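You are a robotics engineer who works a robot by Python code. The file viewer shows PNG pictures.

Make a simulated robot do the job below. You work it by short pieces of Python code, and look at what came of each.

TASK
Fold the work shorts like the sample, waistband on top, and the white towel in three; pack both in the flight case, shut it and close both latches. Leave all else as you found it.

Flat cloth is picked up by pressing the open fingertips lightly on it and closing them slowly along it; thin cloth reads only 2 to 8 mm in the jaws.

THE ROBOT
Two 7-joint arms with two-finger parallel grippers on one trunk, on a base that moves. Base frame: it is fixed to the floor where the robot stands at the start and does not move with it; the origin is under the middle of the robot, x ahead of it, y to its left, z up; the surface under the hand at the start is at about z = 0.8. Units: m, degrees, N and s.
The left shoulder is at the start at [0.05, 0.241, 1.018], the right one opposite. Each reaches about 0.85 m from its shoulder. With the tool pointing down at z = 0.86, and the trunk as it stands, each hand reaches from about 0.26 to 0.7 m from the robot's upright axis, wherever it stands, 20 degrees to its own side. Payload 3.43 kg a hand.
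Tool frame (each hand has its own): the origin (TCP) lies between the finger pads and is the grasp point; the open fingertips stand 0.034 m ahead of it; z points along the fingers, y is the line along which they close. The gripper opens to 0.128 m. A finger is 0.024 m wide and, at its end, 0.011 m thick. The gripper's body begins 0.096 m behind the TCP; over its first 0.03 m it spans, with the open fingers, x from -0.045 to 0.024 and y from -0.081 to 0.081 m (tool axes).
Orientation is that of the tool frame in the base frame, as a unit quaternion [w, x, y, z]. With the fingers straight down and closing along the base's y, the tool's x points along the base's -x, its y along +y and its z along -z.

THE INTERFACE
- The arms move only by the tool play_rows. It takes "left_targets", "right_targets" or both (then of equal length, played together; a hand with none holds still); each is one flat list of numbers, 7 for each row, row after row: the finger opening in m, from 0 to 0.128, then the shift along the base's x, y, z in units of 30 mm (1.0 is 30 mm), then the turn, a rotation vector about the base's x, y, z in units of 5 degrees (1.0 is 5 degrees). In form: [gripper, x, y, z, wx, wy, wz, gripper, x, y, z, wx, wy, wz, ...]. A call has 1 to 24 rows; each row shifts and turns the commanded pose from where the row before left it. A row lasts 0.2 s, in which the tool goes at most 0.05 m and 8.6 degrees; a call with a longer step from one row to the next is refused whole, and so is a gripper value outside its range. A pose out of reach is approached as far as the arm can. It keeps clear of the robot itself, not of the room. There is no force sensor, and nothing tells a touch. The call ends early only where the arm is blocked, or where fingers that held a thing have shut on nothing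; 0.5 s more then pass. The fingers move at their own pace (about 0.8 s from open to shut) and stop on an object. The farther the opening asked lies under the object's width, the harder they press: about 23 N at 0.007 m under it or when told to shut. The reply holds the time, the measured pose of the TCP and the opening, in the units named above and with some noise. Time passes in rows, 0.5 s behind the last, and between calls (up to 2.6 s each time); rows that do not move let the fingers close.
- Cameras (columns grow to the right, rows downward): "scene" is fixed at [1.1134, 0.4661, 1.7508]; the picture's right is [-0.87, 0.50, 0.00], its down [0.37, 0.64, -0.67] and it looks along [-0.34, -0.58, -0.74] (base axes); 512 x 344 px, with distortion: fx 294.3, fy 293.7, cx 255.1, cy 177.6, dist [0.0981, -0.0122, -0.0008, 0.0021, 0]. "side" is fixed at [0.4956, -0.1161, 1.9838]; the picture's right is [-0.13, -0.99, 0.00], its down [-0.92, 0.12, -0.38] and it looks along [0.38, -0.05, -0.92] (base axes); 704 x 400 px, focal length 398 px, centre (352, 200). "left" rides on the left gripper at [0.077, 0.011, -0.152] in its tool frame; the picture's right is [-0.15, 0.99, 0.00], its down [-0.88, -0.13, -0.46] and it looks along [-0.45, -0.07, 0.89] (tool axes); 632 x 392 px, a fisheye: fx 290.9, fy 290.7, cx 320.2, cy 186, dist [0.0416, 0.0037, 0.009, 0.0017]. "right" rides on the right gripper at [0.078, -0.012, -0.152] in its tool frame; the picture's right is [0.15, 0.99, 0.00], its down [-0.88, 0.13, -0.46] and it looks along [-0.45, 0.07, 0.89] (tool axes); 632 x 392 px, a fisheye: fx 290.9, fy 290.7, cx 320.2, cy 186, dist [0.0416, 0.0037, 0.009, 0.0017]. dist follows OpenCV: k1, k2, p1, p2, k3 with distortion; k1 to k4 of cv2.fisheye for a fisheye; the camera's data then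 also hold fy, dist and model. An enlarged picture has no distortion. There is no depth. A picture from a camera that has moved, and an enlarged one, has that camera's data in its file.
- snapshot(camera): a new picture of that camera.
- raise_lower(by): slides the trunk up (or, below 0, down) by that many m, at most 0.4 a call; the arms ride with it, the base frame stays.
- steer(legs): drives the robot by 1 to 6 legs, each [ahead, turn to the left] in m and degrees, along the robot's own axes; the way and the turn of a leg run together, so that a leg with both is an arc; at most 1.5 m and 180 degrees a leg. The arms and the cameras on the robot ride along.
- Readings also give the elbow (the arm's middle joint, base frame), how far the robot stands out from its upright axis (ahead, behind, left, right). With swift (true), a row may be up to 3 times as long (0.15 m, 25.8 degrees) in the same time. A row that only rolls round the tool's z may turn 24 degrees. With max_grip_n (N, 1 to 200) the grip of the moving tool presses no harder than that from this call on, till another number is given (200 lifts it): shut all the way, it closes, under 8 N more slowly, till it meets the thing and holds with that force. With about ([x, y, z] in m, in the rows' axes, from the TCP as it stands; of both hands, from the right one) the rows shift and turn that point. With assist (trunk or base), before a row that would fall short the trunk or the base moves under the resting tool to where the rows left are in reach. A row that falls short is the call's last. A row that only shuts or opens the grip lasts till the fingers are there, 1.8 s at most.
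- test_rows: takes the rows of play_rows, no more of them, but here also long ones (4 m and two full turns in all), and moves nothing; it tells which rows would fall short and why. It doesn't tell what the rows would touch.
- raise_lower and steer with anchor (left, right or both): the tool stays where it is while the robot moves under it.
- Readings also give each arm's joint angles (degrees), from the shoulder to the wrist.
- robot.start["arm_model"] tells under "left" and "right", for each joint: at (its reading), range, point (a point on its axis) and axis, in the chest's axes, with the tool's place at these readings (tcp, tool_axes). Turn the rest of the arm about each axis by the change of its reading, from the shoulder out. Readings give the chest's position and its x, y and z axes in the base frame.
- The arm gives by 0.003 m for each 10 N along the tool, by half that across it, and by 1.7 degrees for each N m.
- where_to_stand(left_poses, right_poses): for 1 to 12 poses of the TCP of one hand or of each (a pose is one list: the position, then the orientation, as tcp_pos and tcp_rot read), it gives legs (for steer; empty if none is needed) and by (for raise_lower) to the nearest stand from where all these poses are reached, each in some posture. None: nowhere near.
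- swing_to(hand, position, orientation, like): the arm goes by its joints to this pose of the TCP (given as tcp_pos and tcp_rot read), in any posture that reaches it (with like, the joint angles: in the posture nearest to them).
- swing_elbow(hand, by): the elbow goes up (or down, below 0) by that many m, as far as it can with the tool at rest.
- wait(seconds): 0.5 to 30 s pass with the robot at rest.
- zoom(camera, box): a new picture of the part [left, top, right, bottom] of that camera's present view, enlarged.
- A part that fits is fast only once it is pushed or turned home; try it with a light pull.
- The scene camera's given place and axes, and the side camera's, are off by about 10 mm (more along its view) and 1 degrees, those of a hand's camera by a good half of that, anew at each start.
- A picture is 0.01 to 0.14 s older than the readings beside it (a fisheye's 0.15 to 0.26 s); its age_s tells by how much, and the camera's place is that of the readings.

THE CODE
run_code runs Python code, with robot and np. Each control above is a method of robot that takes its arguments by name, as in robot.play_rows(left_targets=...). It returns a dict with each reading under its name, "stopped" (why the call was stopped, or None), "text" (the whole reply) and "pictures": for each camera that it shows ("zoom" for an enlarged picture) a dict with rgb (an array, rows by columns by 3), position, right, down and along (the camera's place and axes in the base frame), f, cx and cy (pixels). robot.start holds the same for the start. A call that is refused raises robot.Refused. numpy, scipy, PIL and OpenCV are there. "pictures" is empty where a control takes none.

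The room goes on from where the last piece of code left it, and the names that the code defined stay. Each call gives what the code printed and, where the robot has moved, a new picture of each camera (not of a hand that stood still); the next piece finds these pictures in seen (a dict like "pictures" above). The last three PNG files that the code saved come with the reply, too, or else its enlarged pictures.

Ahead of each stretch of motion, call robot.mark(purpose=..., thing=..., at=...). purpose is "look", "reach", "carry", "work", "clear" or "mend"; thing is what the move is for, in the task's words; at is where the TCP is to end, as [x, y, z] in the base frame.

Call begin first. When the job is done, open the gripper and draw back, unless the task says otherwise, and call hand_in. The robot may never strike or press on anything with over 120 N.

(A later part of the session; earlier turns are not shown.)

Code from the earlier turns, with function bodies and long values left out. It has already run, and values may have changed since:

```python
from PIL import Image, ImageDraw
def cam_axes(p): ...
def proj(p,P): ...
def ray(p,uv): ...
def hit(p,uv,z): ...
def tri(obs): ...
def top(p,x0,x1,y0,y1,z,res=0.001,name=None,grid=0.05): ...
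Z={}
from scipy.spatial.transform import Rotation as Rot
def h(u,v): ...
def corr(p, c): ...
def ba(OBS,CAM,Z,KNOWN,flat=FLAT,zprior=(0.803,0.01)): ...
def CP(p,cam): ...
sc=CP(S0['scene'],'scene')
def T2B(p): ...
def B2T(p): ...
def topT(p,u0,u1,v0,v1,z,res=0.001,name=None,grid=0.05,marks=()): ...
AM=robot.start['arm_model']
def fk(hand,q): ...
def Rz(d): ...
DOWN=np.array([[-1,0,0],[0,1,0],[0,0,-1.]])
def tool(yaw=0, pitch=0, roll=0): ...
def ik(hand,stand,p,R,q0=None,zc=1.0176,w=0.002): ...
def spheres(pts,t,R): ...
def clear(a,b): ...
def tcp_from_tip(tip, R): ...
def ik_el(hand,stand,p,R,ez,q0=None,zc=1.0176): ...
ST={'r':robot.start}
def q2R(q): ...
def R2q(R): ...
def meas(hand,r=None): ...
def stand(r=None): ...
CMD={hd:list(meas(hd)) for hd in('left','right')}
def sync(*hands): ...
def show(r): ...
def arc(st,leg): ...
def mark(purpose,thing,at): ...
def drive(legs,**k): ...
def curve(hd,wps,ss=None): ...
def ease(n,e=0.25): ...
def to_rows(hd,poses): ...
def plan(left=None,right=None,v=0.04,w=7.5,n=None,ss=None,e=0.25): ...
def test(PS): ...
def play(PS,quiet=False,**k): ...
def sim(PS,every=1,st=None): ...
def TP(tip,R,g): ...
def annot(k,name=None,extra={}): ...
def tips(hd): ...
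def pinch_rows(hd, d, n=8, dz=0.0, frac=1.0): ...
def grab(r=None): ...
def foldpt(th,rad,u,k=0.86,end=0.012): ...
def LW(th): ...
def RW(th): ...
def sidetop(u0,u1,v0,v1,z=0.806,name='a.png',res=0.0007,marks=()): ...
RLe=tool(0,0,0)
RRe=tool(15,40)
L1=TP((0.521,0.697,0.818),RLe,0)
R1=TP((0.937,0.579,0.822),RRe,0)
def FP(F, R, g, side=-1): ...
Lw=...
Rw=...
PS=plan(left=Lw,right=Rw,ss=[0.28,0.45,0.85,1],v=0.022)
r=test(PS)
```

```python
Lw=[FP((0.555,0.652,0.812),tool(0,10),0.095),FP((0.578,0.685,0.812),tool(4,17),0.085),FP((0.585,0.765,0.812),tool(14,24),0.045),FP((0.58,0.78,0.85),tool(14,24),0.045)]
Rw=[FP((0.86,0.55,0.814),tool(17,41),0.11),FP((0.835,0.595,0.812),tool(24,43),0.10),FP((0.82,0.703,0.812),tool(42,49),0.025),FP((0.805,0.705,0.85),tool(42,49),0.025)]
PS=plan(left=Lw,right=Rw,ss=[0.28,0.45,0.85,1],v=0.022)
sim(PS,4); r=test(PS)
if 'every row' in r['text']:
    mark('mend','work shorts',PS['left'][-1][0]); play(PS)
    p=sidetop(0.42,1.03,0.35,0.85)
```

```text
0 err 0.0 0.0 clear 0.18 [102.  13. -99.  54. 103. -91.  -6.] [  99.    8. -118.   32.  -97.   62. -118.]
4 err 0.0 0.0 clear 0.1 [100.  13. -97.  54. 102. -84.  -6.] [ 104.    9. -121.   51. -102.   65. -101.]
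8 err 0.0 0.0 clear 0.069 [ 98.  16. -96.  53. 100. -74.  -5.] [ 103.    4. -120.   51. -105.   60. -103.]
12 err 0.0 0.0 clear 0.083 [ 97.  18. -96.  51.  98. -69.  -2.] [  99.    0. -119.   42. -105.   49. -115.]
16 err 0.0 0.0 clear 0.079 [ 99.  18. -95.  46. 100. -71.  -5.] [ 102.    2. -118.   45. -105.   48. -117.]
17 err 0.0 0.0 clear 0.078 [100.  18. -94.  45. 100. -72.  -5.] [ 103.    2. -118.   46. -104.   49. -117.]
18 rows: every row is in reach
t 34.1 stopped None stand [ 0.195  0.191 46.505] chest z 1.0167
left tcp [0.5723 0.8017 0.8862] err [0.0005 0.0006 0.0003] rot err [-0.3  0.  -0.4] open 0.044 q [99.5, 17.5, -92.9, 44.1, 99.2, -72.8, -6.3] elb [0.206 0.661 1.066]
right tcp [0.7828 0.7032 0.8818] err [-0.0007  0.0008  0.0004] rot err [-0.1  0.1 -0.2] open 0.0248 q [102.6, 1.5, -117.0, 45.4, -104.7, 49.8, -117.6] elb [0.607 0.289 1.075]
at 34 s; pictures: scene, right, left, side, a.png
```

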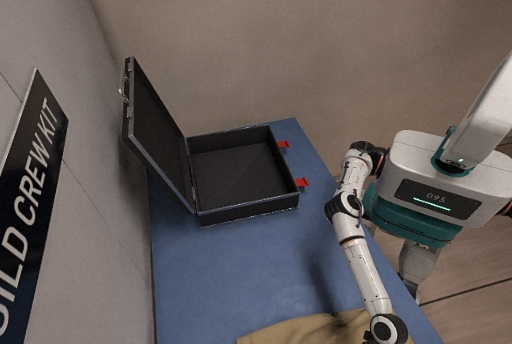

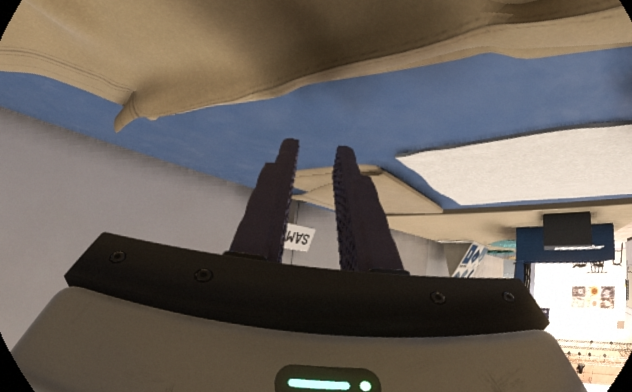

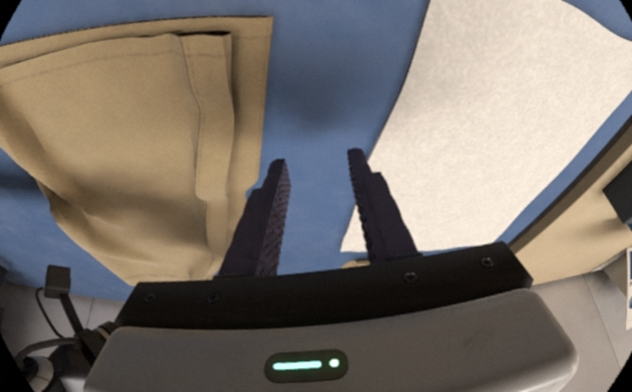

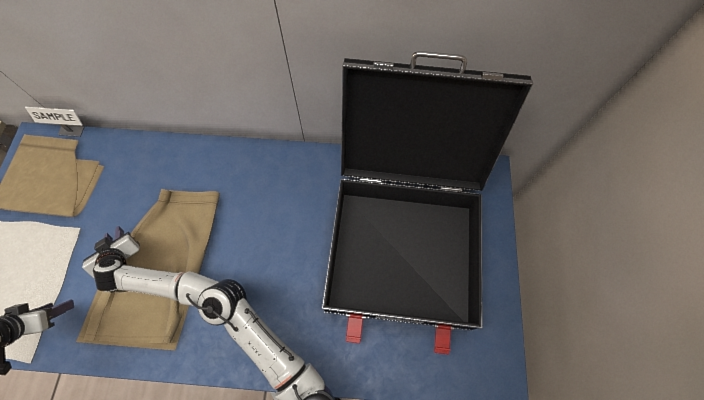

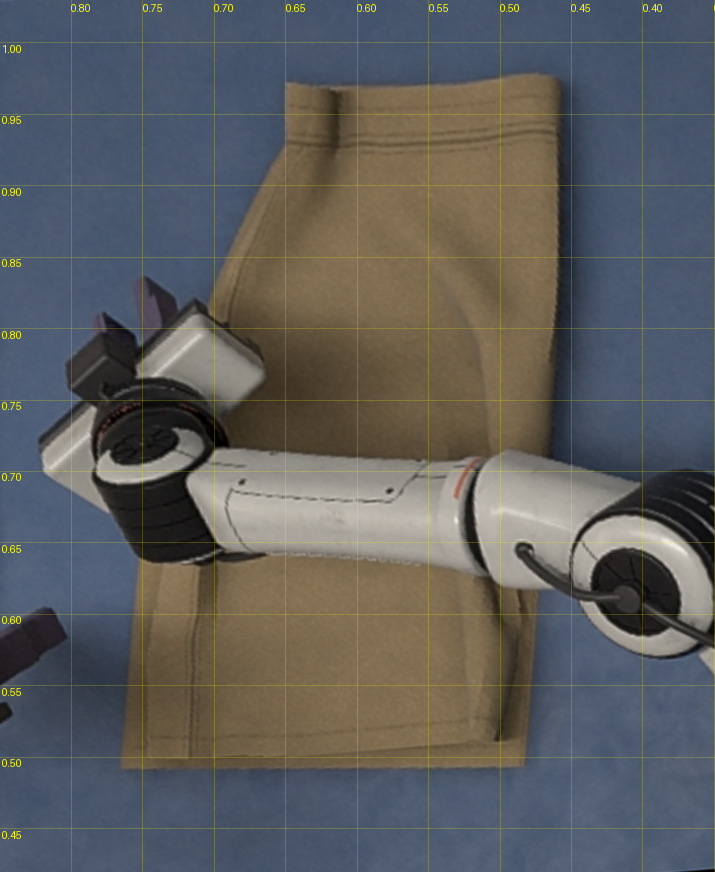

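```python
Z['r5']=robot.zoom(camera='right',box=[20,20,240,180])['pictures']['zoom']
Z['s5']=robot.zoom(camera='side',box=[135,175,235,245])['pictures']['zoom']
Z['l5']=robot.zoom(camera='left',box=[100,0,320,280])['pictures']['zoom']
```

```text
at 34 s; pictures: 061_zoom.png, 062_zoom.png, 063_zoom.png
```

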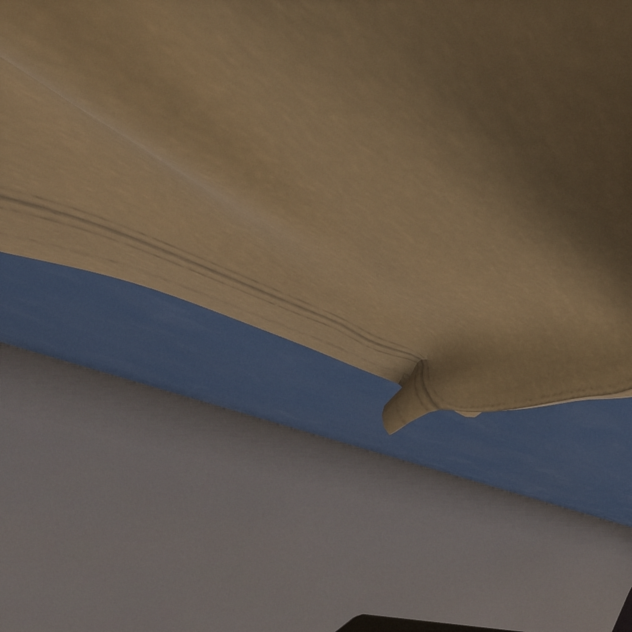

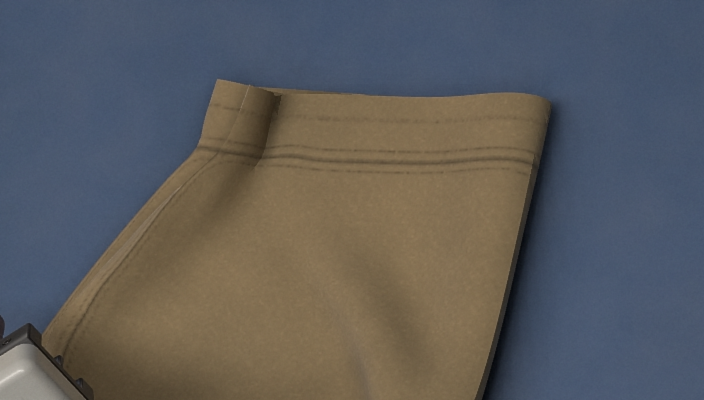

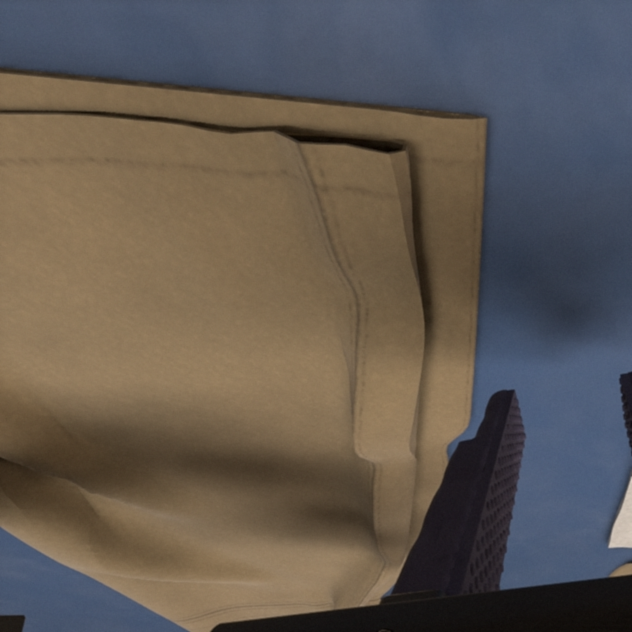

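```python
def tool2(yaw,pitch,roll):
    return Rz(yaw)@Rot.from_euler('y',-pitch,degrees=True).as_matrix()@Rot.from_euler('x',roll,degrees=True).as_matrix()@DOWN
q0=ST['r']['right_joint angles']
for st in [(0.195,0.22,90),(0.195,0.26,90),(0.195,0.30,90),(0.2,0.26,80)]:
    print(st); q=AM['right']['at']
    for tip,R in [((0.945,0.565,0.802),tool(90,10,5)),((0.925,0.565,0.802),tool(90,10,10)),((0.945,0.565,0.802),tool(90,0,5)),((0.69,0.565,1.02),tool(90,5,0)),((0.49,0.565,0.83),tool(90,0,0)),((0.42,0.565,0.82),tool(90,0,0))]:
        a=ik('right',st,tcp_from_tip(tip,R),R,q); q=a[0]; print('  ',tip,round(a[1],3),a[0].round(),a[3][3].round(2))
for uv in [(470,183),(462,198),(440,178)]:
    d=ray(sc,uv); o=sc['position']; print([ (o+d*(y-o[1])/d[1]).round(2) for y in(0.12,0.17)])
```

```text
(0.195, 0.22, 90)
   (0.945, 0.565, 0.802) 0.045 [  28.  107.  -41.   86.  -90.   64. -170.] [0.74 0.25 1.09]
   (0.925, 0.565, 0.802) 0.048 [  45.  103.  -49.   85.  -90.   74. -170.] [0.74 0.24 1.06]
   (0.945, 0.565, 0.802) 0.05 [  13.  106.  -26.   83.  -90.   73. -170.] [0.74 0.27 1.09]
   (0.69, 0.565, 1.02) 0.0 [   0.  112.   29.   88.  -67.  113. -170.] [0.72 0.29 1.14]
   (0.49, 0.565, 0.83) 0.0 [ -24.  121.   31.  126.  -65.   76. -132.] [0.7  0.36 1.17]
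   (0.42, 0.565, 0.82) 0.0 [ -32.  135.   38.  128.  -61.   66. -122.] [0.65 0.4  1.2 ]
(0.195, 0.26, 90)
   (0.945, 0.565, 0.802) 0.045 [  37.  112.  -52.   92.  -90.   63. -170.] [0.73 0.26 1.1 ]
   (0.925, 0.565, 0.802) 0.049 [  55.  107.  -60.   90.  -90.   74. -170.] [0.74 0.25 1.07]
   (0.945, 0.565, 0.802) 0.05 [  27.  109.  -42.   88.  -90.   73. -170.] [0.73 0.28 1.1 ]
   (0.69, 0.565, 1.02) 0.0 [  19.  113.   12.   95.  -63.  113. -170.] [0.72 0.29 1.14]
   (0.49, 0.565, 0.83) 0.0 [ -11.  122.   19.  134.  -63.   73. -131.] [0.7  0.36 1.18]
   (0.42, 0.565, 0.82) 0.0 [ -23.  136.   31.  136.  -58.   61. -120.] [0.64 0.41 1.22]
(0.195, 0.3, 90)
   (0.945, 0.565, 0.802) 0.045 [  41.  117.  -60.   97.  -90.   60. -170.] [0.72 0.27 1.12]
   (0.925, 0.565, 0.802) 0.05 [  60.  112.  -66.   95.  -90.   73. -170.] [0.73 0.27 1.08]
   (0.945, 0.565, 0.802) 0.05 [  35.  114.  -52.   93.  -90.   71. -170.] [0.73 0.3  1.11]
   (0.69, 0.565, 1.02) 0.002 [  35.  116.   -2.  101.  -60.  113. -170.] [0.72 0.29 1.14]
   (0.49, 0.565, 0.83) 0.0 [   1.  121.   10.  142.  -62.   73. -130.] [0.7  0.37 1.18]
   (0.42, 0.565, 0.82) 0.004 [ -16.  137.   28.  142.  -54.   59. -120.] [0.64 0.43 1.24]
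(0.2, 0.26, 80)
   (0.945, 0.565, 0.802) 0.047 [ 146.   84. -145.   83.  -97.   78. -170.] [0.76 0.25 1.05]
   (0.925, 0.565, 0.802) 0.048 [ 148.   85. -145.   84.  -93.   81. -170.] [0.76 0.25 1.04]
   (0.945, 0.565, 0.802) 0.051 [ 142.   79. -145.   81.  -95.   82. -170.] [0.75 0.27 1.06]
   (0.69, 0.565, 1.02) 0.0 [ 160.   64. -130.   90.  -64.  111. -169.] [0.73 0.28 1.15]
   (0.49, 0.565, 0.83) 0.0 [ 140.   52. -131.  126.  -65.   76. -130.] [0.7  0.36 1.16]
   (0.42, 0.565, 0.82) 0.0 [ 136.   39. -126.  127.  -63.   69. -119.] [0.66 0.41 1.19]
[array([-0.24,  0.12,  0.66]), array([-0.04,  0.17,  0.82])]
[array([-0.3 ,  0.12,  0.51]), array([-0.09,  0.17,  0.69])]
[array([0.11, 0.12, 0.88]), array([0.25, 0.17, 1.01])]
at 34 s; pictures: none, as the robot has not moved
```

```python
for st in [(0.195,0.24,90),(0.195,0.28,90)]:
    print(st); q=[130,80,-135,60,-70,80,-30]
    for tip,R in [((0.945,0.565,0.802),tool(-90,-10,-5)),((0.925,0.565,0.802),tool(-90,-10,-10)),((0.945,0.565,0.802),tool(-90,0,-5)),((0.69,0.565,1.02),tool(-90,-5,0)),((0.49,0.565,0.83),tool(-90,0,0)),((0.42,0.565,0.82),tool(-90,0,0))]:
        a=ik('right',st,tcp_from_tip(tip,R),R,q); q=a[0]; print('  ',tip,round(a[1],3),a[0].round(),a[3][3].round(2))
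r5=CP(Z['r5'],'right'); s5=CP(Z['s5'],'side')
X,e=tri([(r5,(389,435)),(s5,(250,85))]); print(B2T(X),e)
X,e=tri([(r5,(423,361)),(s5,(264,160))]); print(B2T(X),e)
for uv in [(218,79),(350,94),(420,97),(545,96)]: print(B2T(hit(s5,uv,0.812)))
```

```text
(0.195, 0.24, 90)
   (0.945, 0.565, 0.802) 0.0 [ 136.   84. -134.   41.  -78.   91.  -44.] [0.74 0.33 1.04]
   (0.925, 0.565, 0.802) 0.0 [ 134.   83. -134.   39.  -73.   94.  -44.] [0.74 0.34 1.04]
   (0.945, 0.565, 0.802) 0.0 [ 122.   74. -136.   28.  -70.   95.  -49.] [0.73 0.38 1.06]
   (0.69, 0.565, 1.02) 0.043 [ 168.   69. -139.   87.  -69.  113.   12.] [0.72 0.33 1.14]
   (0.49, 0.565, 0.83) 0.0 [ 153.   66. -142.  130.  -68.   82.   52.] [0.71 0.37 1.13]
   (0.42, 0.565, 0.82) 0.0 [ 145.   51. -136.  132.  -65.   71.   63.] [0.67 0.42 1.18]
(0.195, 0.28, 90)
   (0.945, 0.565, 0.802) 0.0 [ 138.   94. -119.   49.  -94.   99.  -43.] [0.75 0.34 1.01]
   (0.925, 0.565, 0.802) 0.0 [ 137.   93. -120.   48.  -89.  101.  -42.] [0.75 0.34 1.01]
   (0.945, 0.565, 0.802) 0.0 [ 131.   85. -124.   42.  -90.  100.  -44.] [0.74 0.37 1.04]
   (0.69, 0.565, 1.02) 0.081 [ 168.   71. -139.   90.  -69.  113.   14.] [0.72 0.37 1.13]
   (0.49, 0.565, 0.83) 0.0 [ 159.   73. -143.  138.  -69.   87.   56.] [0.73 0.38 1.11]
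   (0.42, 0.565, 0.82) 0.0 [ 149.   55. -136.  140.  -65.   72.   68.] [0.68 0.44 1.17]
[0.9543 0.609  0.8466] [array([-2.2, -2. ]), array([-2.4, -0.8])]
[0.9235 0.6086 0.8142] [array([-4.8, -5.2]), array([-4.9, -1.8])]
[0.9696 0.6452 0.812 ]
[0.9668 0.5687 0.812 ]
[0.9683 0.5289 0.812 ]
[0.9748 0.4589 0.812 ]
at 34 s; pictures: none, as the robot has not moved
```

```python
mark('reach','work shorts',CMD['right'][0])
r=robot.steer(legs=[[0.0,43.5],[0.06,0.0]],anchor='right'); ST['r']=r; sync(); show(r)
```

```text
t 42.2 stopped None stand [ 0.195  0.25  90.032] chest z 1.016
left tcp [0.0482 0.9519 0.8861] err [0. 0. 0.] rot err [0. 0. 0.] open 0.044 q [100.0, 17.8, -93.9, 45.1, 99.3, -72.3, -5.1] elb [-0.122  0.597  1.067]
right tcp [0.7828 0.7006 0.8816] err [0. 0. 0.] rot err [0. 0. 0.] open 0.0248 q [143.0, 96.5, -135.6, 116.9, -137.5, 81.4, -109.6] elb [0.746 0.299 0.991]
at 42 s; pictures: scene, left, side
```

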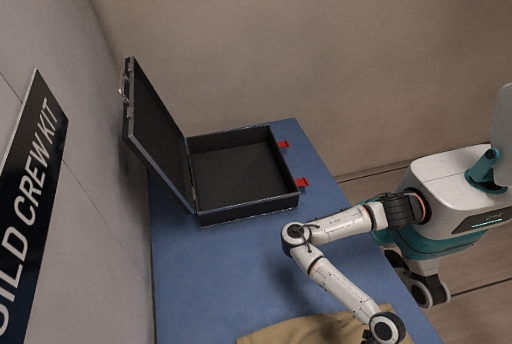

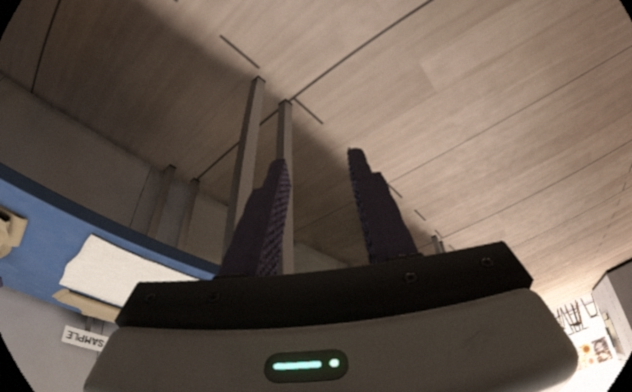

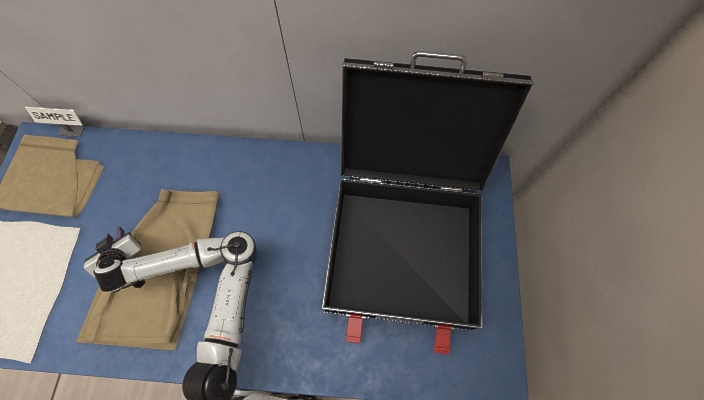

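```python
RW0=tool(-90,-10,-3)
Rw=[TP((0.86,0.63,0.89),tool(-20,18,5),0.025),TP((0.935,0.565,0.87),tool(-80,-8,0),0.025),TP((0.942,0.568,0.828),RW0,0.025),TP((0.942,0.60,0.819),RW0,0.025),TP((0.942,0.645,0.817),tool(-90,-14,-3),0.025),TP((0.942,0.64,0.85),tool(-90,-14,-3),0.04),TP((0.945,0.575,0.85),tool(-90,-8,-5),0.065)]
Lw=[TP((0.055,0.64,0.90),tool(0,0,0),0.045)]
PS=plan(left=Lw,right=Rw,v=0.035,w=8.3,ss={'right':[0.27,0.5,0.6,0.67,0.77,0.86,1]},e=0.1)
sim(PS,4); r=test(PS)
```

```text
0 err 0.0 0.0 clear 0.372 [100.  18. -94.  46.  99. -73.  -5.] [ 144.   96. -135.  116. -136.   83. -108.]
4 err 0.0 0.0 clear 0.372 [102.  23. -94.  56.  99. -75.  -5.] [ 146.   89. -132.  106. -123.   95.  -95.]
8 err 0.0 0.0 clear 0.372 [104.  27. -94.  66. 100. -78.  -7.] [ 146.   83. -130.   87. -110.  104.  -83.]
12 err 0.0 0.0 clear 0.372 [105.  30. -94.  74. 101. -81.  -8.] [ 147.   82. -128.   69. -102.  107.  -70.]
16 err 0.0 0.0 clear 0.372 [107.  33. -94.  81. 102. -84. -10.] [ 148.   85. -126.   54.  -98.  106.  -55.]
20 err 0.0 0.0 clear 0.372 [109.  35. -93.  88. 104. -87. -12.] [ 145.   87. -128.   47.  -92.   99.  -43.]
24 err 0.0 0.0 clear 0.372 [110.  36. -93.  94. 106. -90. -14.] [ 129.   79. -128.   38.  -76.   90.  -43.]
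28 err 0.0 0.0 clear 0.372 [112.  38. -92. 100. 108. -93. -16.] [ 122.   73. -126.   29.  -69.   88.  -45.]
32 err 0.0 0.0 clear 0.372 [113.  38. -91. 105. 111. -96. -17.] [ 126.   72. -127.   27.  -72.   93.  -47.]
36 err 0.0 0.0 clear 0.372 [114.  38. -90. 109. 113. -98. -17.] [ 135.   78. -128.   33.  -81.   99.  -46.]
37 rows: every row is in reach
at 42 s; pictures: scene, side
```

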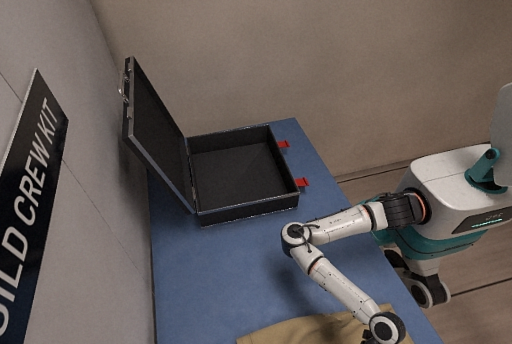

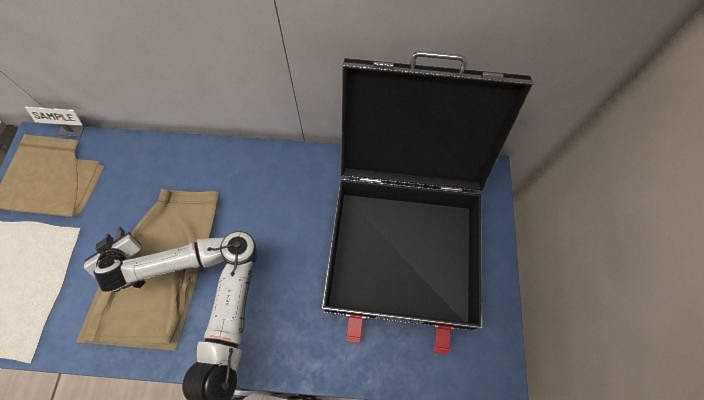

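```python
PS=plan(left=Lw,right=Rw[:3],v=0.035,w=8.3,ss={'right':[0.45,0.85,1]},e=0.12)
print(len(PS['right']))
mark('reach','work shorts',PS['right'][-1][0]); r=play(PS,quiet=True)
if not r['stopped']:
    PS=plan(right=Rw[3:],v=0.022,e=0.1)
    mark('mend','work shorts',PS['right'][-1][0]); play(PS)
    p=sidetop(0.42,1.03,0.35,0.85)
```

```text
22
t 49.7 stopped None stand [ 0.195  0.251 90.037] chest z 1.016
left tcp [0.0551 0.6402 0.9341] err [0.0001 0.0002 0.0001] rot err [-0.   0.1  0.2] open 0.044 q [113.7, 38.0, -89.2, 109.1, 112.8, -98.4, -17.0] elb [-0.221  0.535  1.12 ]
right tcp [0.9486 0.5813 0.8855] err [0.0005 0.     0.0003] rot err [-0.1  0.1 -0.2] open 0.065 q [130.3, 78.5, -119.7, 32.8, -85.0, 99.9, -45.9] elb [0.736 0.368 1.059]
at 50 s; pictures: scene, right, left, side, a.png
```

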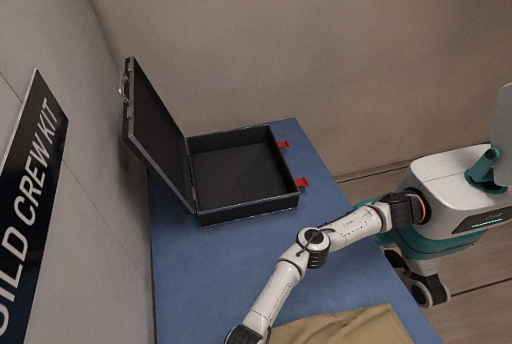

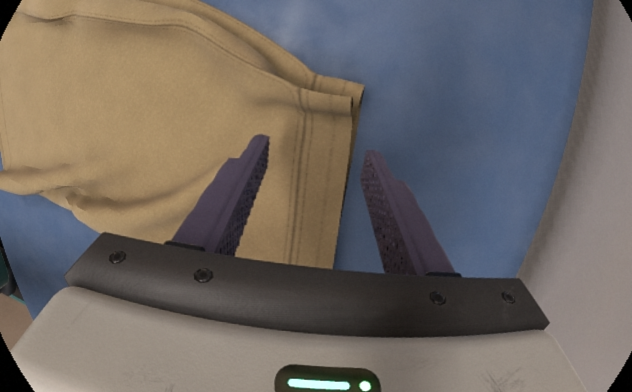

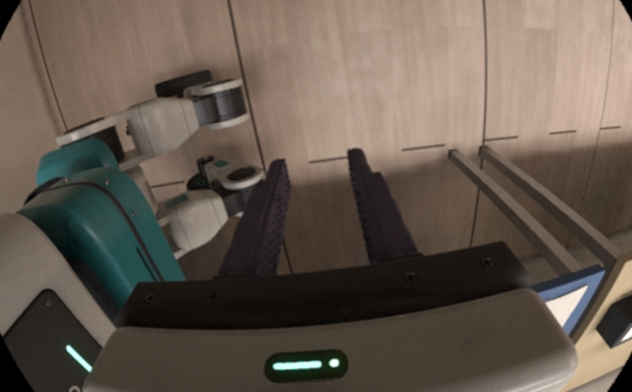

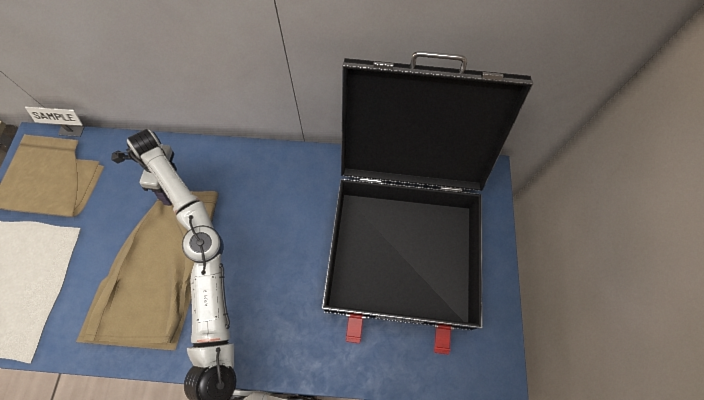

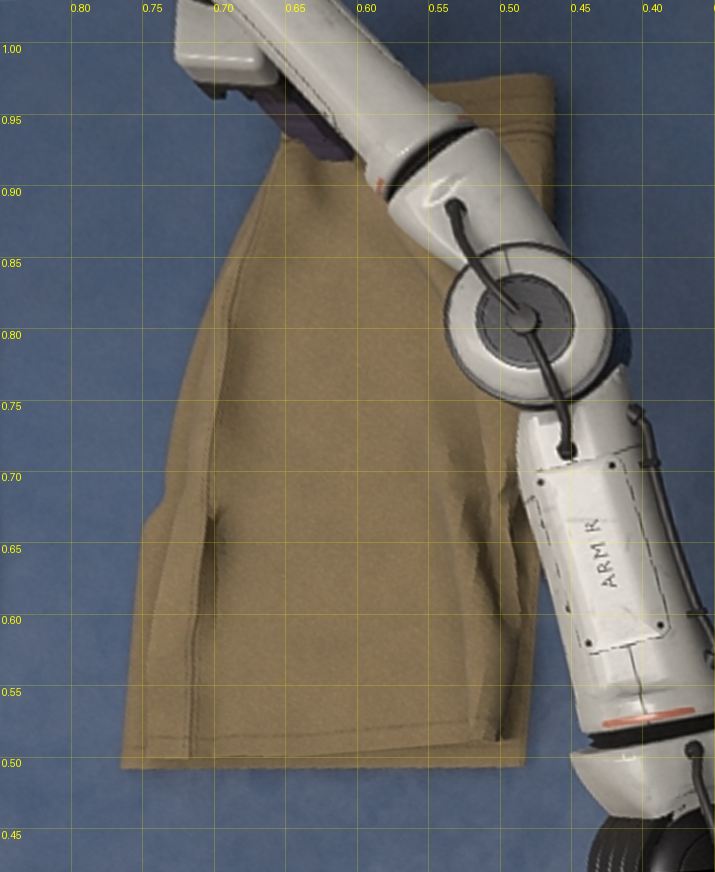

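```python
Z['r6']=robot.zoom(camera='right',box=[220,50,420,270])['pictures']['zoom']
rc=CP(seen['right'],'right')
for uv in [(364,85),(358,120),(347,190),(335,265),(352,97),(345,180),(333,265)]: print(uv,B2T(hit(rc,uv,0.803)),B2T(hit(rc,uv,0.812)))
```

```text
(364, 85) [0.9707 0.6419 0.803 ] [0.97   0.6416 0.812 ]
(358, 120) [0.9708 0.6126 0.803 ] [0.9701 0.6134 0.812 ]
(347, 190) [0.9724 0.5506 0.803 ] [0.9716 0.5538 0.812 ]
(335, 265) [0.9753 0.4709 0.803 ] [0.9744 0.477  0.812 ]
(352, 97) [0.9627 0.6305 0.803 ] [0.9623 0.6307 0.812 ]
(345, 180) [0.969  0.5595 0.803 ] [0.9684 0.5623 0.812 ]
(333, 265) [0.9734 0.4705 0.803 ] [0.9726 0.4766 0.812 ]
at 50 s; pictures: 072_zoom.png
```

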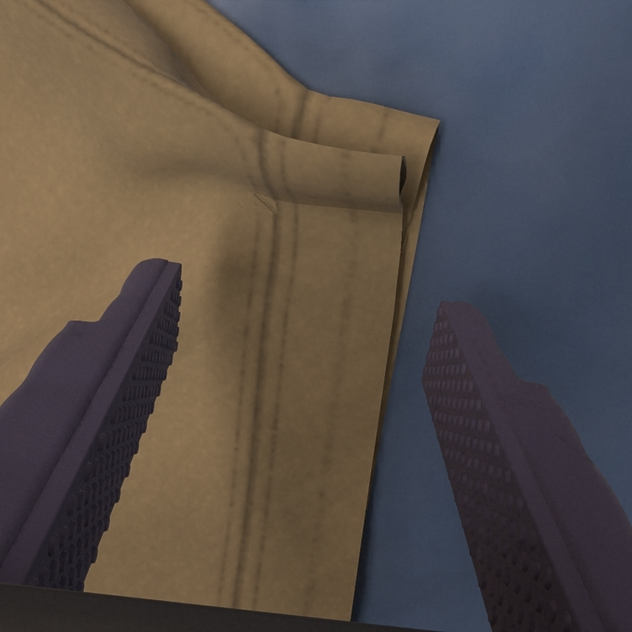

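```python
def pinch_rows(hd,d,gend=0.012,step=0.006,dz=0.0,frac=1.0):
    p0,R,g0=CMD[hd]; n=int(np.ceil((g0-max(gend,0.014))/step)); gs=list(np.linspace(g0,max(gend,0.014),n+1)[1:])+[0,0,0]; out=[]
    for i,g in enumerate(gs):
        sh=(g0-max(g,gend))/2*frac
        out.append((p0+np.array(d)*sh+[0,0,dz*min(1,(i+1)/2)],R,g))
    return out
RG=tool(-90,-4,-4.5)
PS=plan(right=[TP((0.946,0.566,0.82),RG,0.065),TP((0.9455,0.565,0.8005),RG,0.065)],n=5)
r=test(PS)
if 'every row' in r['text']:
    mark('reach','work shorts',PS['right'][-1][0]); play(PS)
    robot.zoom(camera='right',box=[220,50,420,270])
```

```text
5 rows: every row is in reach
t 51.0 stopped None stand [ 0.195  0.25  90.026] chest z 1.0162
left tcp [0.0547 0.6399 0.9344] err [-0.0003 -0.0001  0.0004] rot err [0.1 0.1 0.2] open 0.044 q [113.8, 38.0, -89.2, 109.1, 112.8, -98.3, -17.0] elb [-0.221  0.535  1.12 ]
right tcp [0.9481 0.5683 0.8378] err [-0.0001  0.0002  0.0027] rot err [-0.2 -0.3 -0.2] open 0.065 q [124.6, 82.0, -120.8, 38.3, -84.2, 96.0, -44.1] elb [0.741 0.356 1.042]
at 51 s; pictures: scene, right, side, 075_zoom.png
```

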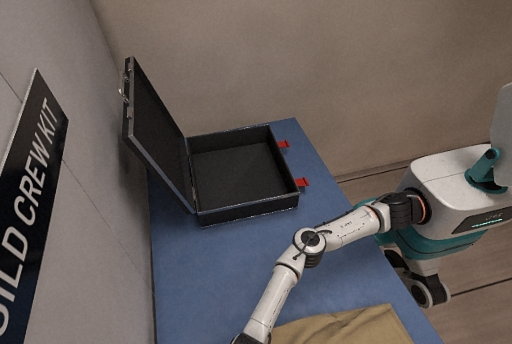

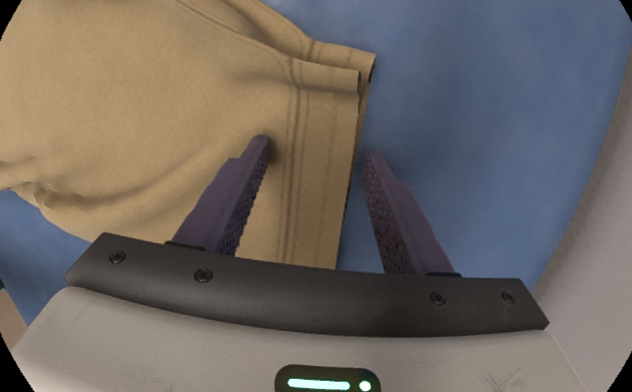

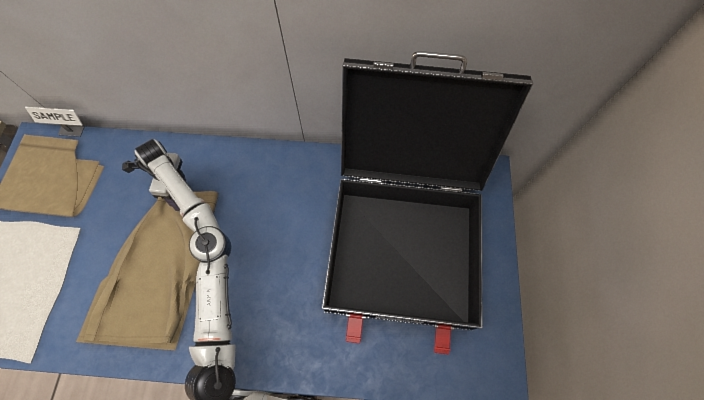

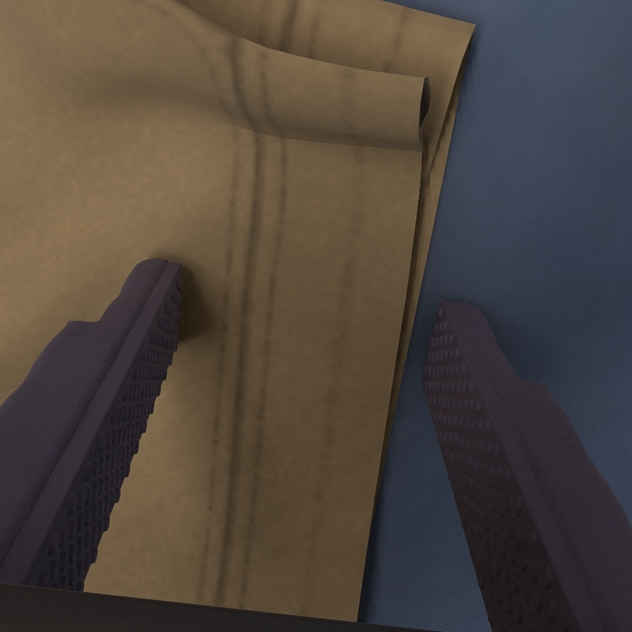

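```python
PS={'right':pinch_rows('right',[-1,0,0],gend=0.016)}
mark('reach','work shorts',PS['right'][-1][0]); r=play(PS)
robot.zoom(camera='right',box=[220,50,420,270]); p=sidetop(0.42,1.03,0.35,0.85)
Image.fromarray(robot.zoom(camera='right',box=[220,50,420,270])['pictures']['zoom']['rgb']).save('b.png')
```

```text
t 53.8 stopped stopped in row 9 (right hand): the held thing left the tool; the commanded pose is now the measured one stand [ 0.195  0.25  90.037] chest z 1.016
left tcp [0.0547 0.6398 0.9342] err [-0.0003 -0.0002  0.0002] rot err [-0.   0.1  0.2] open 0.044 q [113.8, 38.1, -89.2, 109.1, 112.8, -98.4, -16.9] elb [-0.222  0.535  1.12 ]
right tcp [0.9234 0.5693 0.8393] err [-0.0003  0.0011  0.0042] rot err [ 0.4 -0.2  0.1] open 0.0155 q [128.8, 88.1, -117.6, 51.5, -90.0, 98.6, -36.4] elb [0.746 0.329 1.026]
t: 53.8
left_tcp_pos: [0.1908, 0.6131, 0.9342]
left_tcp_rot: [-0.001, 0.106, 0.994, 0.0]
left_opening: 0.044
left_joint angles: [113.8, 38.1, -89.2, 109.1, 112.8, -98.4, -16.9]
left_elbow: [-0.102, 0.57, 1.12]
right_tcp_pos: [1.0241, 0.3577, 0.8393]
right_tcp_rot: [-0.053, 0.778, 0.625, 0.006]
right_opening: 0.0155
right_joint angles: [128.8, 88.1, -117.6, 51.5, -90.0, 98.6, -36.4]
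right_elbow: [0.799, 0.161, 1.026]
right joints allow a turn about the tool's z of: [200.0, -130.0]
trunk travel left (down, up): [-0.187, 0.214]
robot x, y, heading: [0.2424, 0.204, 77.4]
stands out: [0.45, 0.28, 0.47, 0.8]
chest position: [0.2441, 0.2027, 1.016]
chest axes: [[0.2141, 0.9768, 0.0002], [-0.9768, 0.2141, -0.0003], [-0.0003, -0.0001, 1.0]]
stopped in row 9 (right hand): the held thing left the tool; the commanded pose is now the measured one
at 54 s; pictures: scene, right, side, a.png, b.png
```

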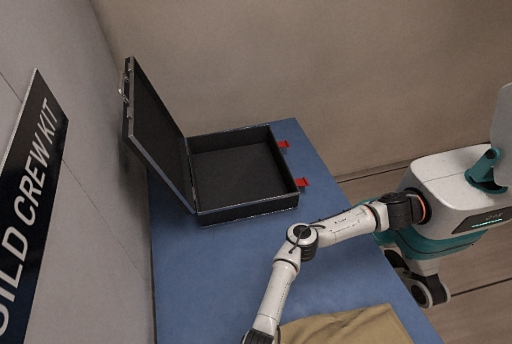

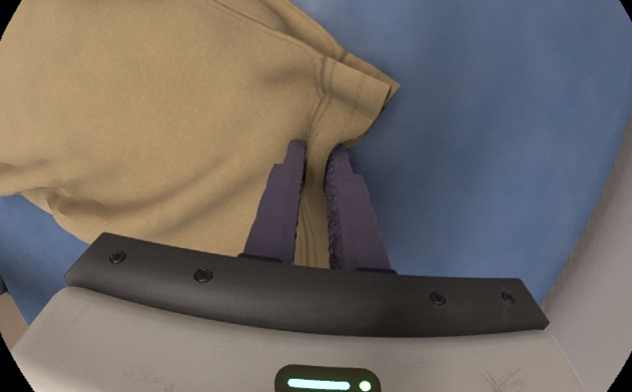

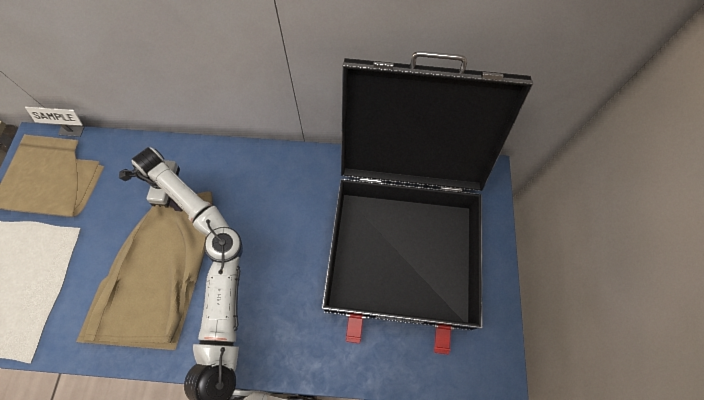

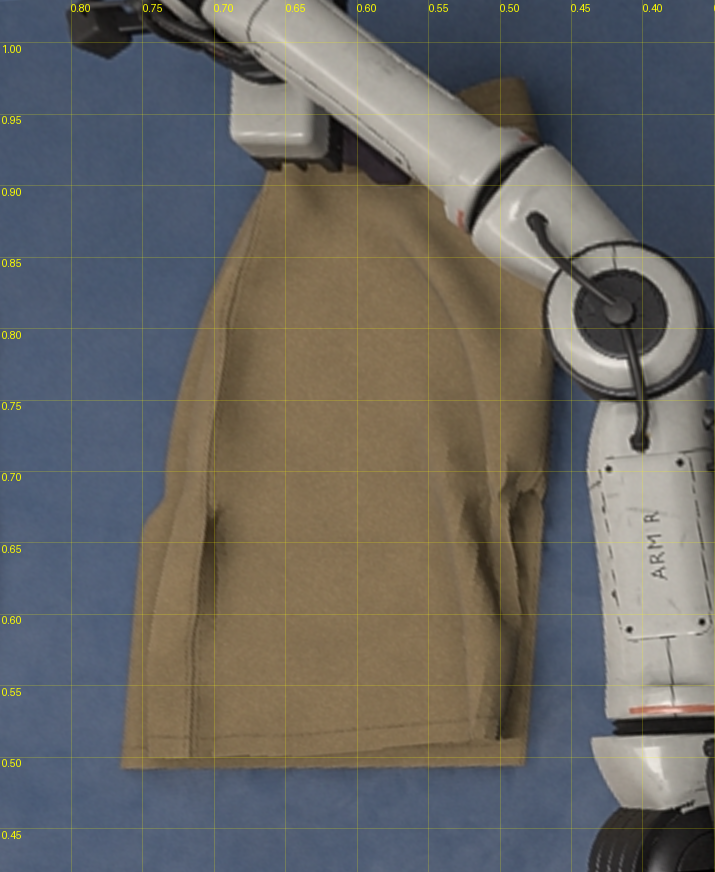

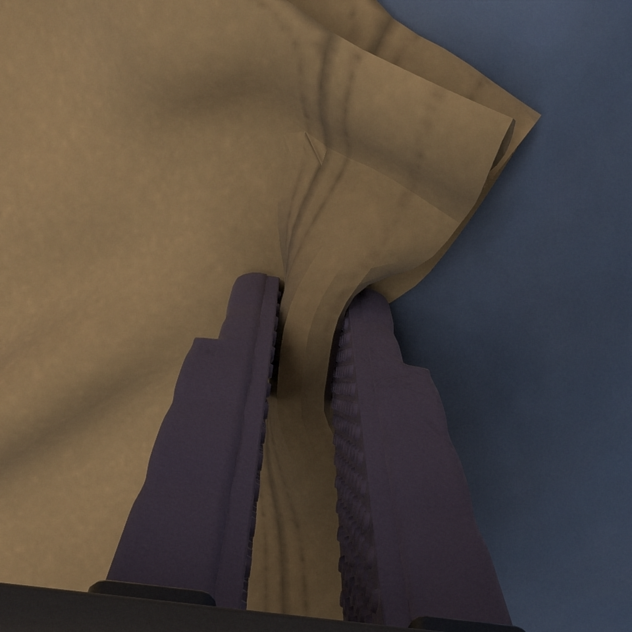

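```python
sync('right'); CMD['right'][2]=0.0
def W2(th,roll):
    t=np.radians(th); rad=0.218-0.008*th/180
    return TP((0.702+rad*np.cos(t),0.566,0.805+0.82*rad*np.sin(t)+0.022*th/180),tool(-90,-4,roll),0)
ths=[10,25,45,65,85]; rolls=[-3,2,10,18,25]
PS=plan(right=[W2(t,r) for t,r in zip(ths,rolls)],v=0.028)
PS['right']=[tuple(CMD['right'])]+PS['right']
r=test({'right':PS['right'][::2]+[W2(t,r) for t,r in [(105,28),(125,30),(145,30),(165,30),(180,30)]]})
r=test(PS)
if 'every row' in r['text']:
    mark('work','work shorts',PS['right'][-1][0]); play(PS)
```

```text
13 rows: every row is in reach
15 rows: every row is in reach
t 59.9 stopped None stand [ 0.195  0.251 90.037] chest z 1.0157
left tcp [0.055  0.6401 0.9342] err [0.     0.0001 0.0002] rot err [-0.   0.2  0.2] open 0.044 q [113.7, 38.0, -89.0, 109.1, 112.8, -98.5, -16.9] elb [-0.221  0.535  1.119]
right tcp [0.706  0.569  1.0199] err [-0.0002  0.0003 -0.002 ] rot err [-0.1  0.4  0.1] open 0.0112 q [17.6, 126.7, 0.6, 111.9, -74.7, 97.5, 14.3] elb [0.684 0.264 1.198]
at 60 s; pictures: scene, right, side
```

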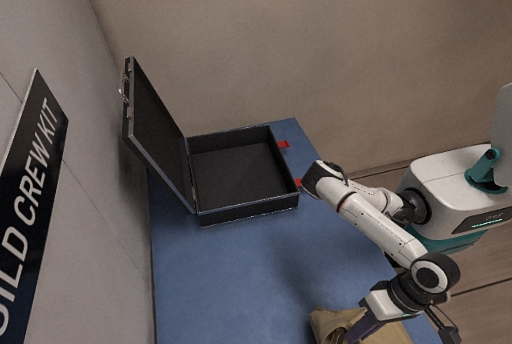

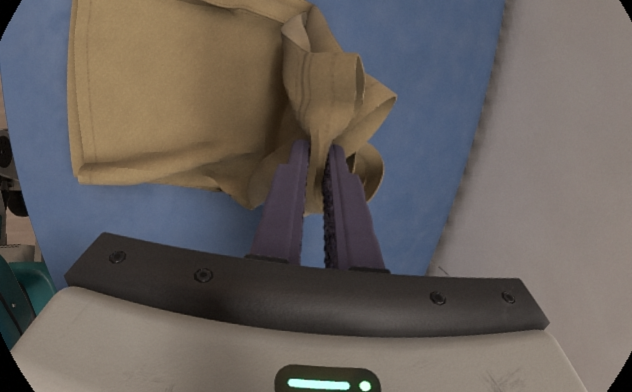

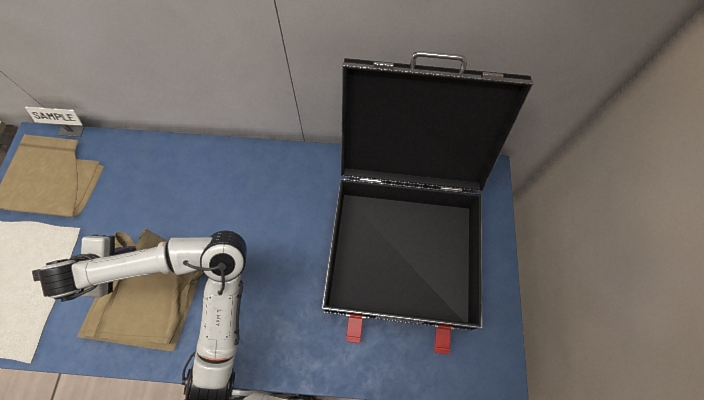

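```python
Z['r7']=robot.zoom(camera='right',box=[200,0,440,240])['pictures']['zoom']
Z['s7']=robot.zoom(camera='side',box=[60,210,240,360])['pictures']['zoom']
Z['c7']=robot.zoom(camera='scene',box=[290,270,440,344])['pictures']['zoom']
```

```text
at 61 s; pictures: 086_zoom.png, 087_zoom.png, 088_zoom.png
```

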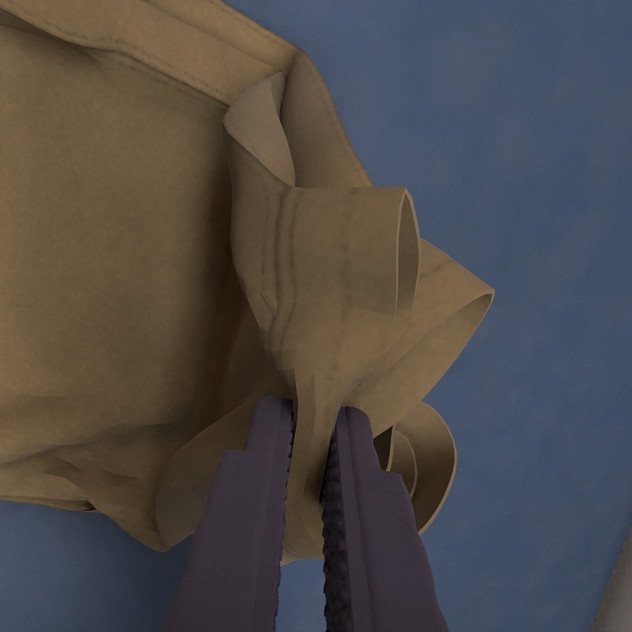

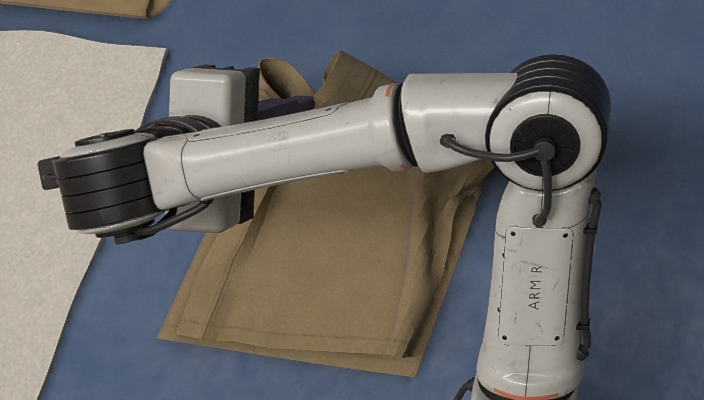

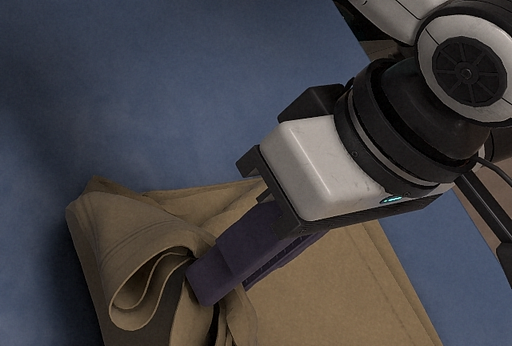

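```python
r7,s7,c7=CP(Z['r7'],'right'),CP(Z['s7'],'side'),CP(Z['c7'],'scene')
X,e=tri([(r7,(493,291)),(s7,(341,51))]); print('lower corner',B2T(X),e)
X,e=tri([(r7,(404,188)),(s7,(263,60))]); print('upper corner',B2T(X),e)
X,e=tri([(r7,(455,470)),(c7,(113,322))]); print('centre fold',B2T(X),e)
for uv in [(158,337),(414,376),(178,333),(403,357)]: print(B2T(hit(s7,uv,0.804)))
Z['r8']=robot.zoom(camera='right',box=[300,70,420,225])['pictures']['zoom']
Z['c8']=robot.zoom(camera='scene',box=[305,300,375,344])['pictures']['zoom']
Z['s8']=robot.zoom(camera='side',box=[105,222,205,282])['pictures']['zoom']
```

```text
lower corner [0.8132 0.608  0.9261] [array([-37.2,  17.8]), array([-10.2, -12.7])]
upper corner [0.7713 0.6523 0.9469] [array([22.7, -8.8]), array([4.1, 7.1])]
centre fold [0.7884 0.5659 0.9803] [array([  7.7, -25.4]), array([ -2.2, -17. ])]
[0.5065 0.7678 0.804 ]
[0.4912 0.4881 0.804 ]
[0.5122 0.7481 0.804 ]
[0.5086 0.5043 0.804 ]
at 61 s; pictures: 089_zoom.png, 090_zoom.png, 091_zoom.png
```

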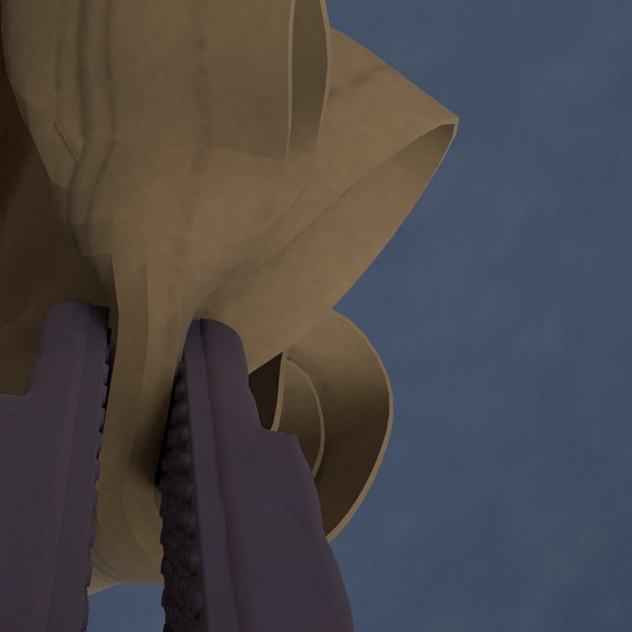

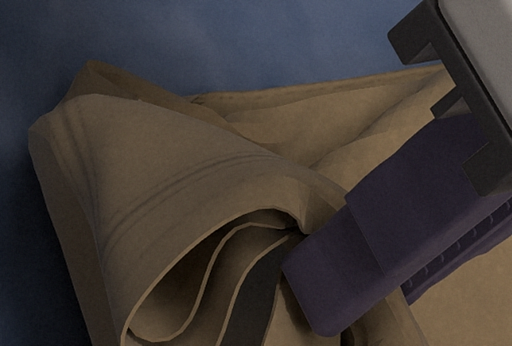

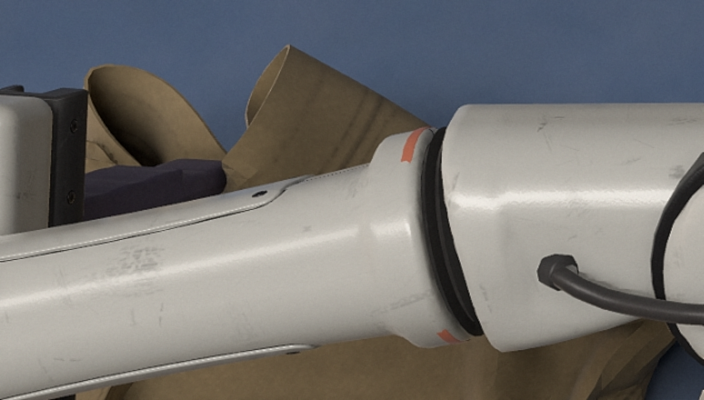

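```python
def W3(u,z,roll,g=0,pitch=-4): return TP((u,0.566,z),tool(-90,pitch,roll),g)
for rl in (45,55,65):
    PSx={'right':[W3(0.65,0.985,30),W3(0.58,0.955,(30+rl)/2),W3(0.52,0.90,rl-3),W3(0.495,0.845,rl),W3(0.45,0.85,rl)]}
    print(rl); test(PSx); sim(PSx,1)
```

```text
45
5 rows: right hand would fall short: row 5 (row 5: joint 2, 6 at its end (1 is at the shoulder); short by 0.047 m and 0.0 degrees; another posture of the arm reaches the last pose; with assist the robot looks for a place from which the rows are in reach)
0 err 0.0 0.0 clear 0.371 [114.  38. -89. 109. 113. -98. -17.] [  9. 136.  11. 122. -68.  94.  29.]
1 err 0.0 0.0 clear 0.272 [114.  38. -89. 109. 113. -98. -17.] [ -5. 145.  27. 130. -66.  92.  49.]
2 err 0.0 0.0 clear 0.196 [114.  38. -89. 109. 113. -98. -17.] [-36. 145.  53. 133. -70. 104.  75.]
3 err 0.0 0.005 clear 0.167 [114.  38. -89. 109. 113. -98. -17.] [-60. 145.  66. 133. -79. 113.  89.]
4 err 0.0 0.021 clear 0.157 [114.  38. -89. 109. 113. -98. -17.] [-63. 145.  74. 132. -77. 113.  90.]
55
5 rows: right hand would fall short: row 3, 4, 5 (row 3: joint 2, 6 at its end (1 is at the shoulder); short by 0.011 m and 1.0 degrees; another posture of the arm reaches the last pose; with assist the robot looks for a place from which the rows are in reach)
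0 err 0.0 0.0 clear 0.371 [114.  38. -89. 109. 113. -98. -17.] [  9. 136.  11. 122. -68.  94.  29.]
1 err 0.0 0.0 clear 0.255 [114.  38. -89. 109. 113. -98. -17.] [-11. 145.  32. 131. -69.  97.  54.]
2 err 0.0 0.009 clear 0.18 [114.  38. -89. 109. 113. -98. -17.] [-46. 145.  59. 134. -75. 113.  81.]
3 err 0.0 0.022 clear 0.173 [114.  38. -89. 109. 113. -98. -17.] [-60. 145.  63. 135. -82. 113.  88.]
4 err 0.0 0.038 clear 0.162 [114.  38. -89. 109. 113. -98. -17.] [-62. 145.  71. 133. -79. 113.  89.]
65
5 rows: right hand would fall short: row 3, 4, 5 (row 3: joint 2, 6 at its end (1 is at the shoulder); short by 0.045 m and 7.0 degrees; another posture of the arm reaches the last pose; with assist the robot looks for a place from which the rows are in reach)
0 err 0.0 0.0 clear 0.371 [114.  38. -89. 109. 113. -98. -17.] [  9. 136.  11. 122. -68.  94.  29.]
1 err 0.0 0.0 clear 0.24 [114.  38. -89. 109. 113. -98. -17.] [-17. 145.  37. 132. -71. 102.  59.]
2 err 0.0 0.025 clear 0.186 [114.  38. -89. 109. 113. -98. -17.] [-45. 145.  56. 136. -78. 113.  81.]
3 err 0.0 0.039 clear 0.181 [114.  38. -89. 109. 113. -98. -17.] [-59. 145.  59. 136. -84. 113.  88.]
4 err 0.0 0.055 clear 0.167 [114.  38. -89. 109. 113. -98. -17.] [-61. 145.  67. 135. -81. 113.  88.]
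at 61 s; pictures: scene, side
```

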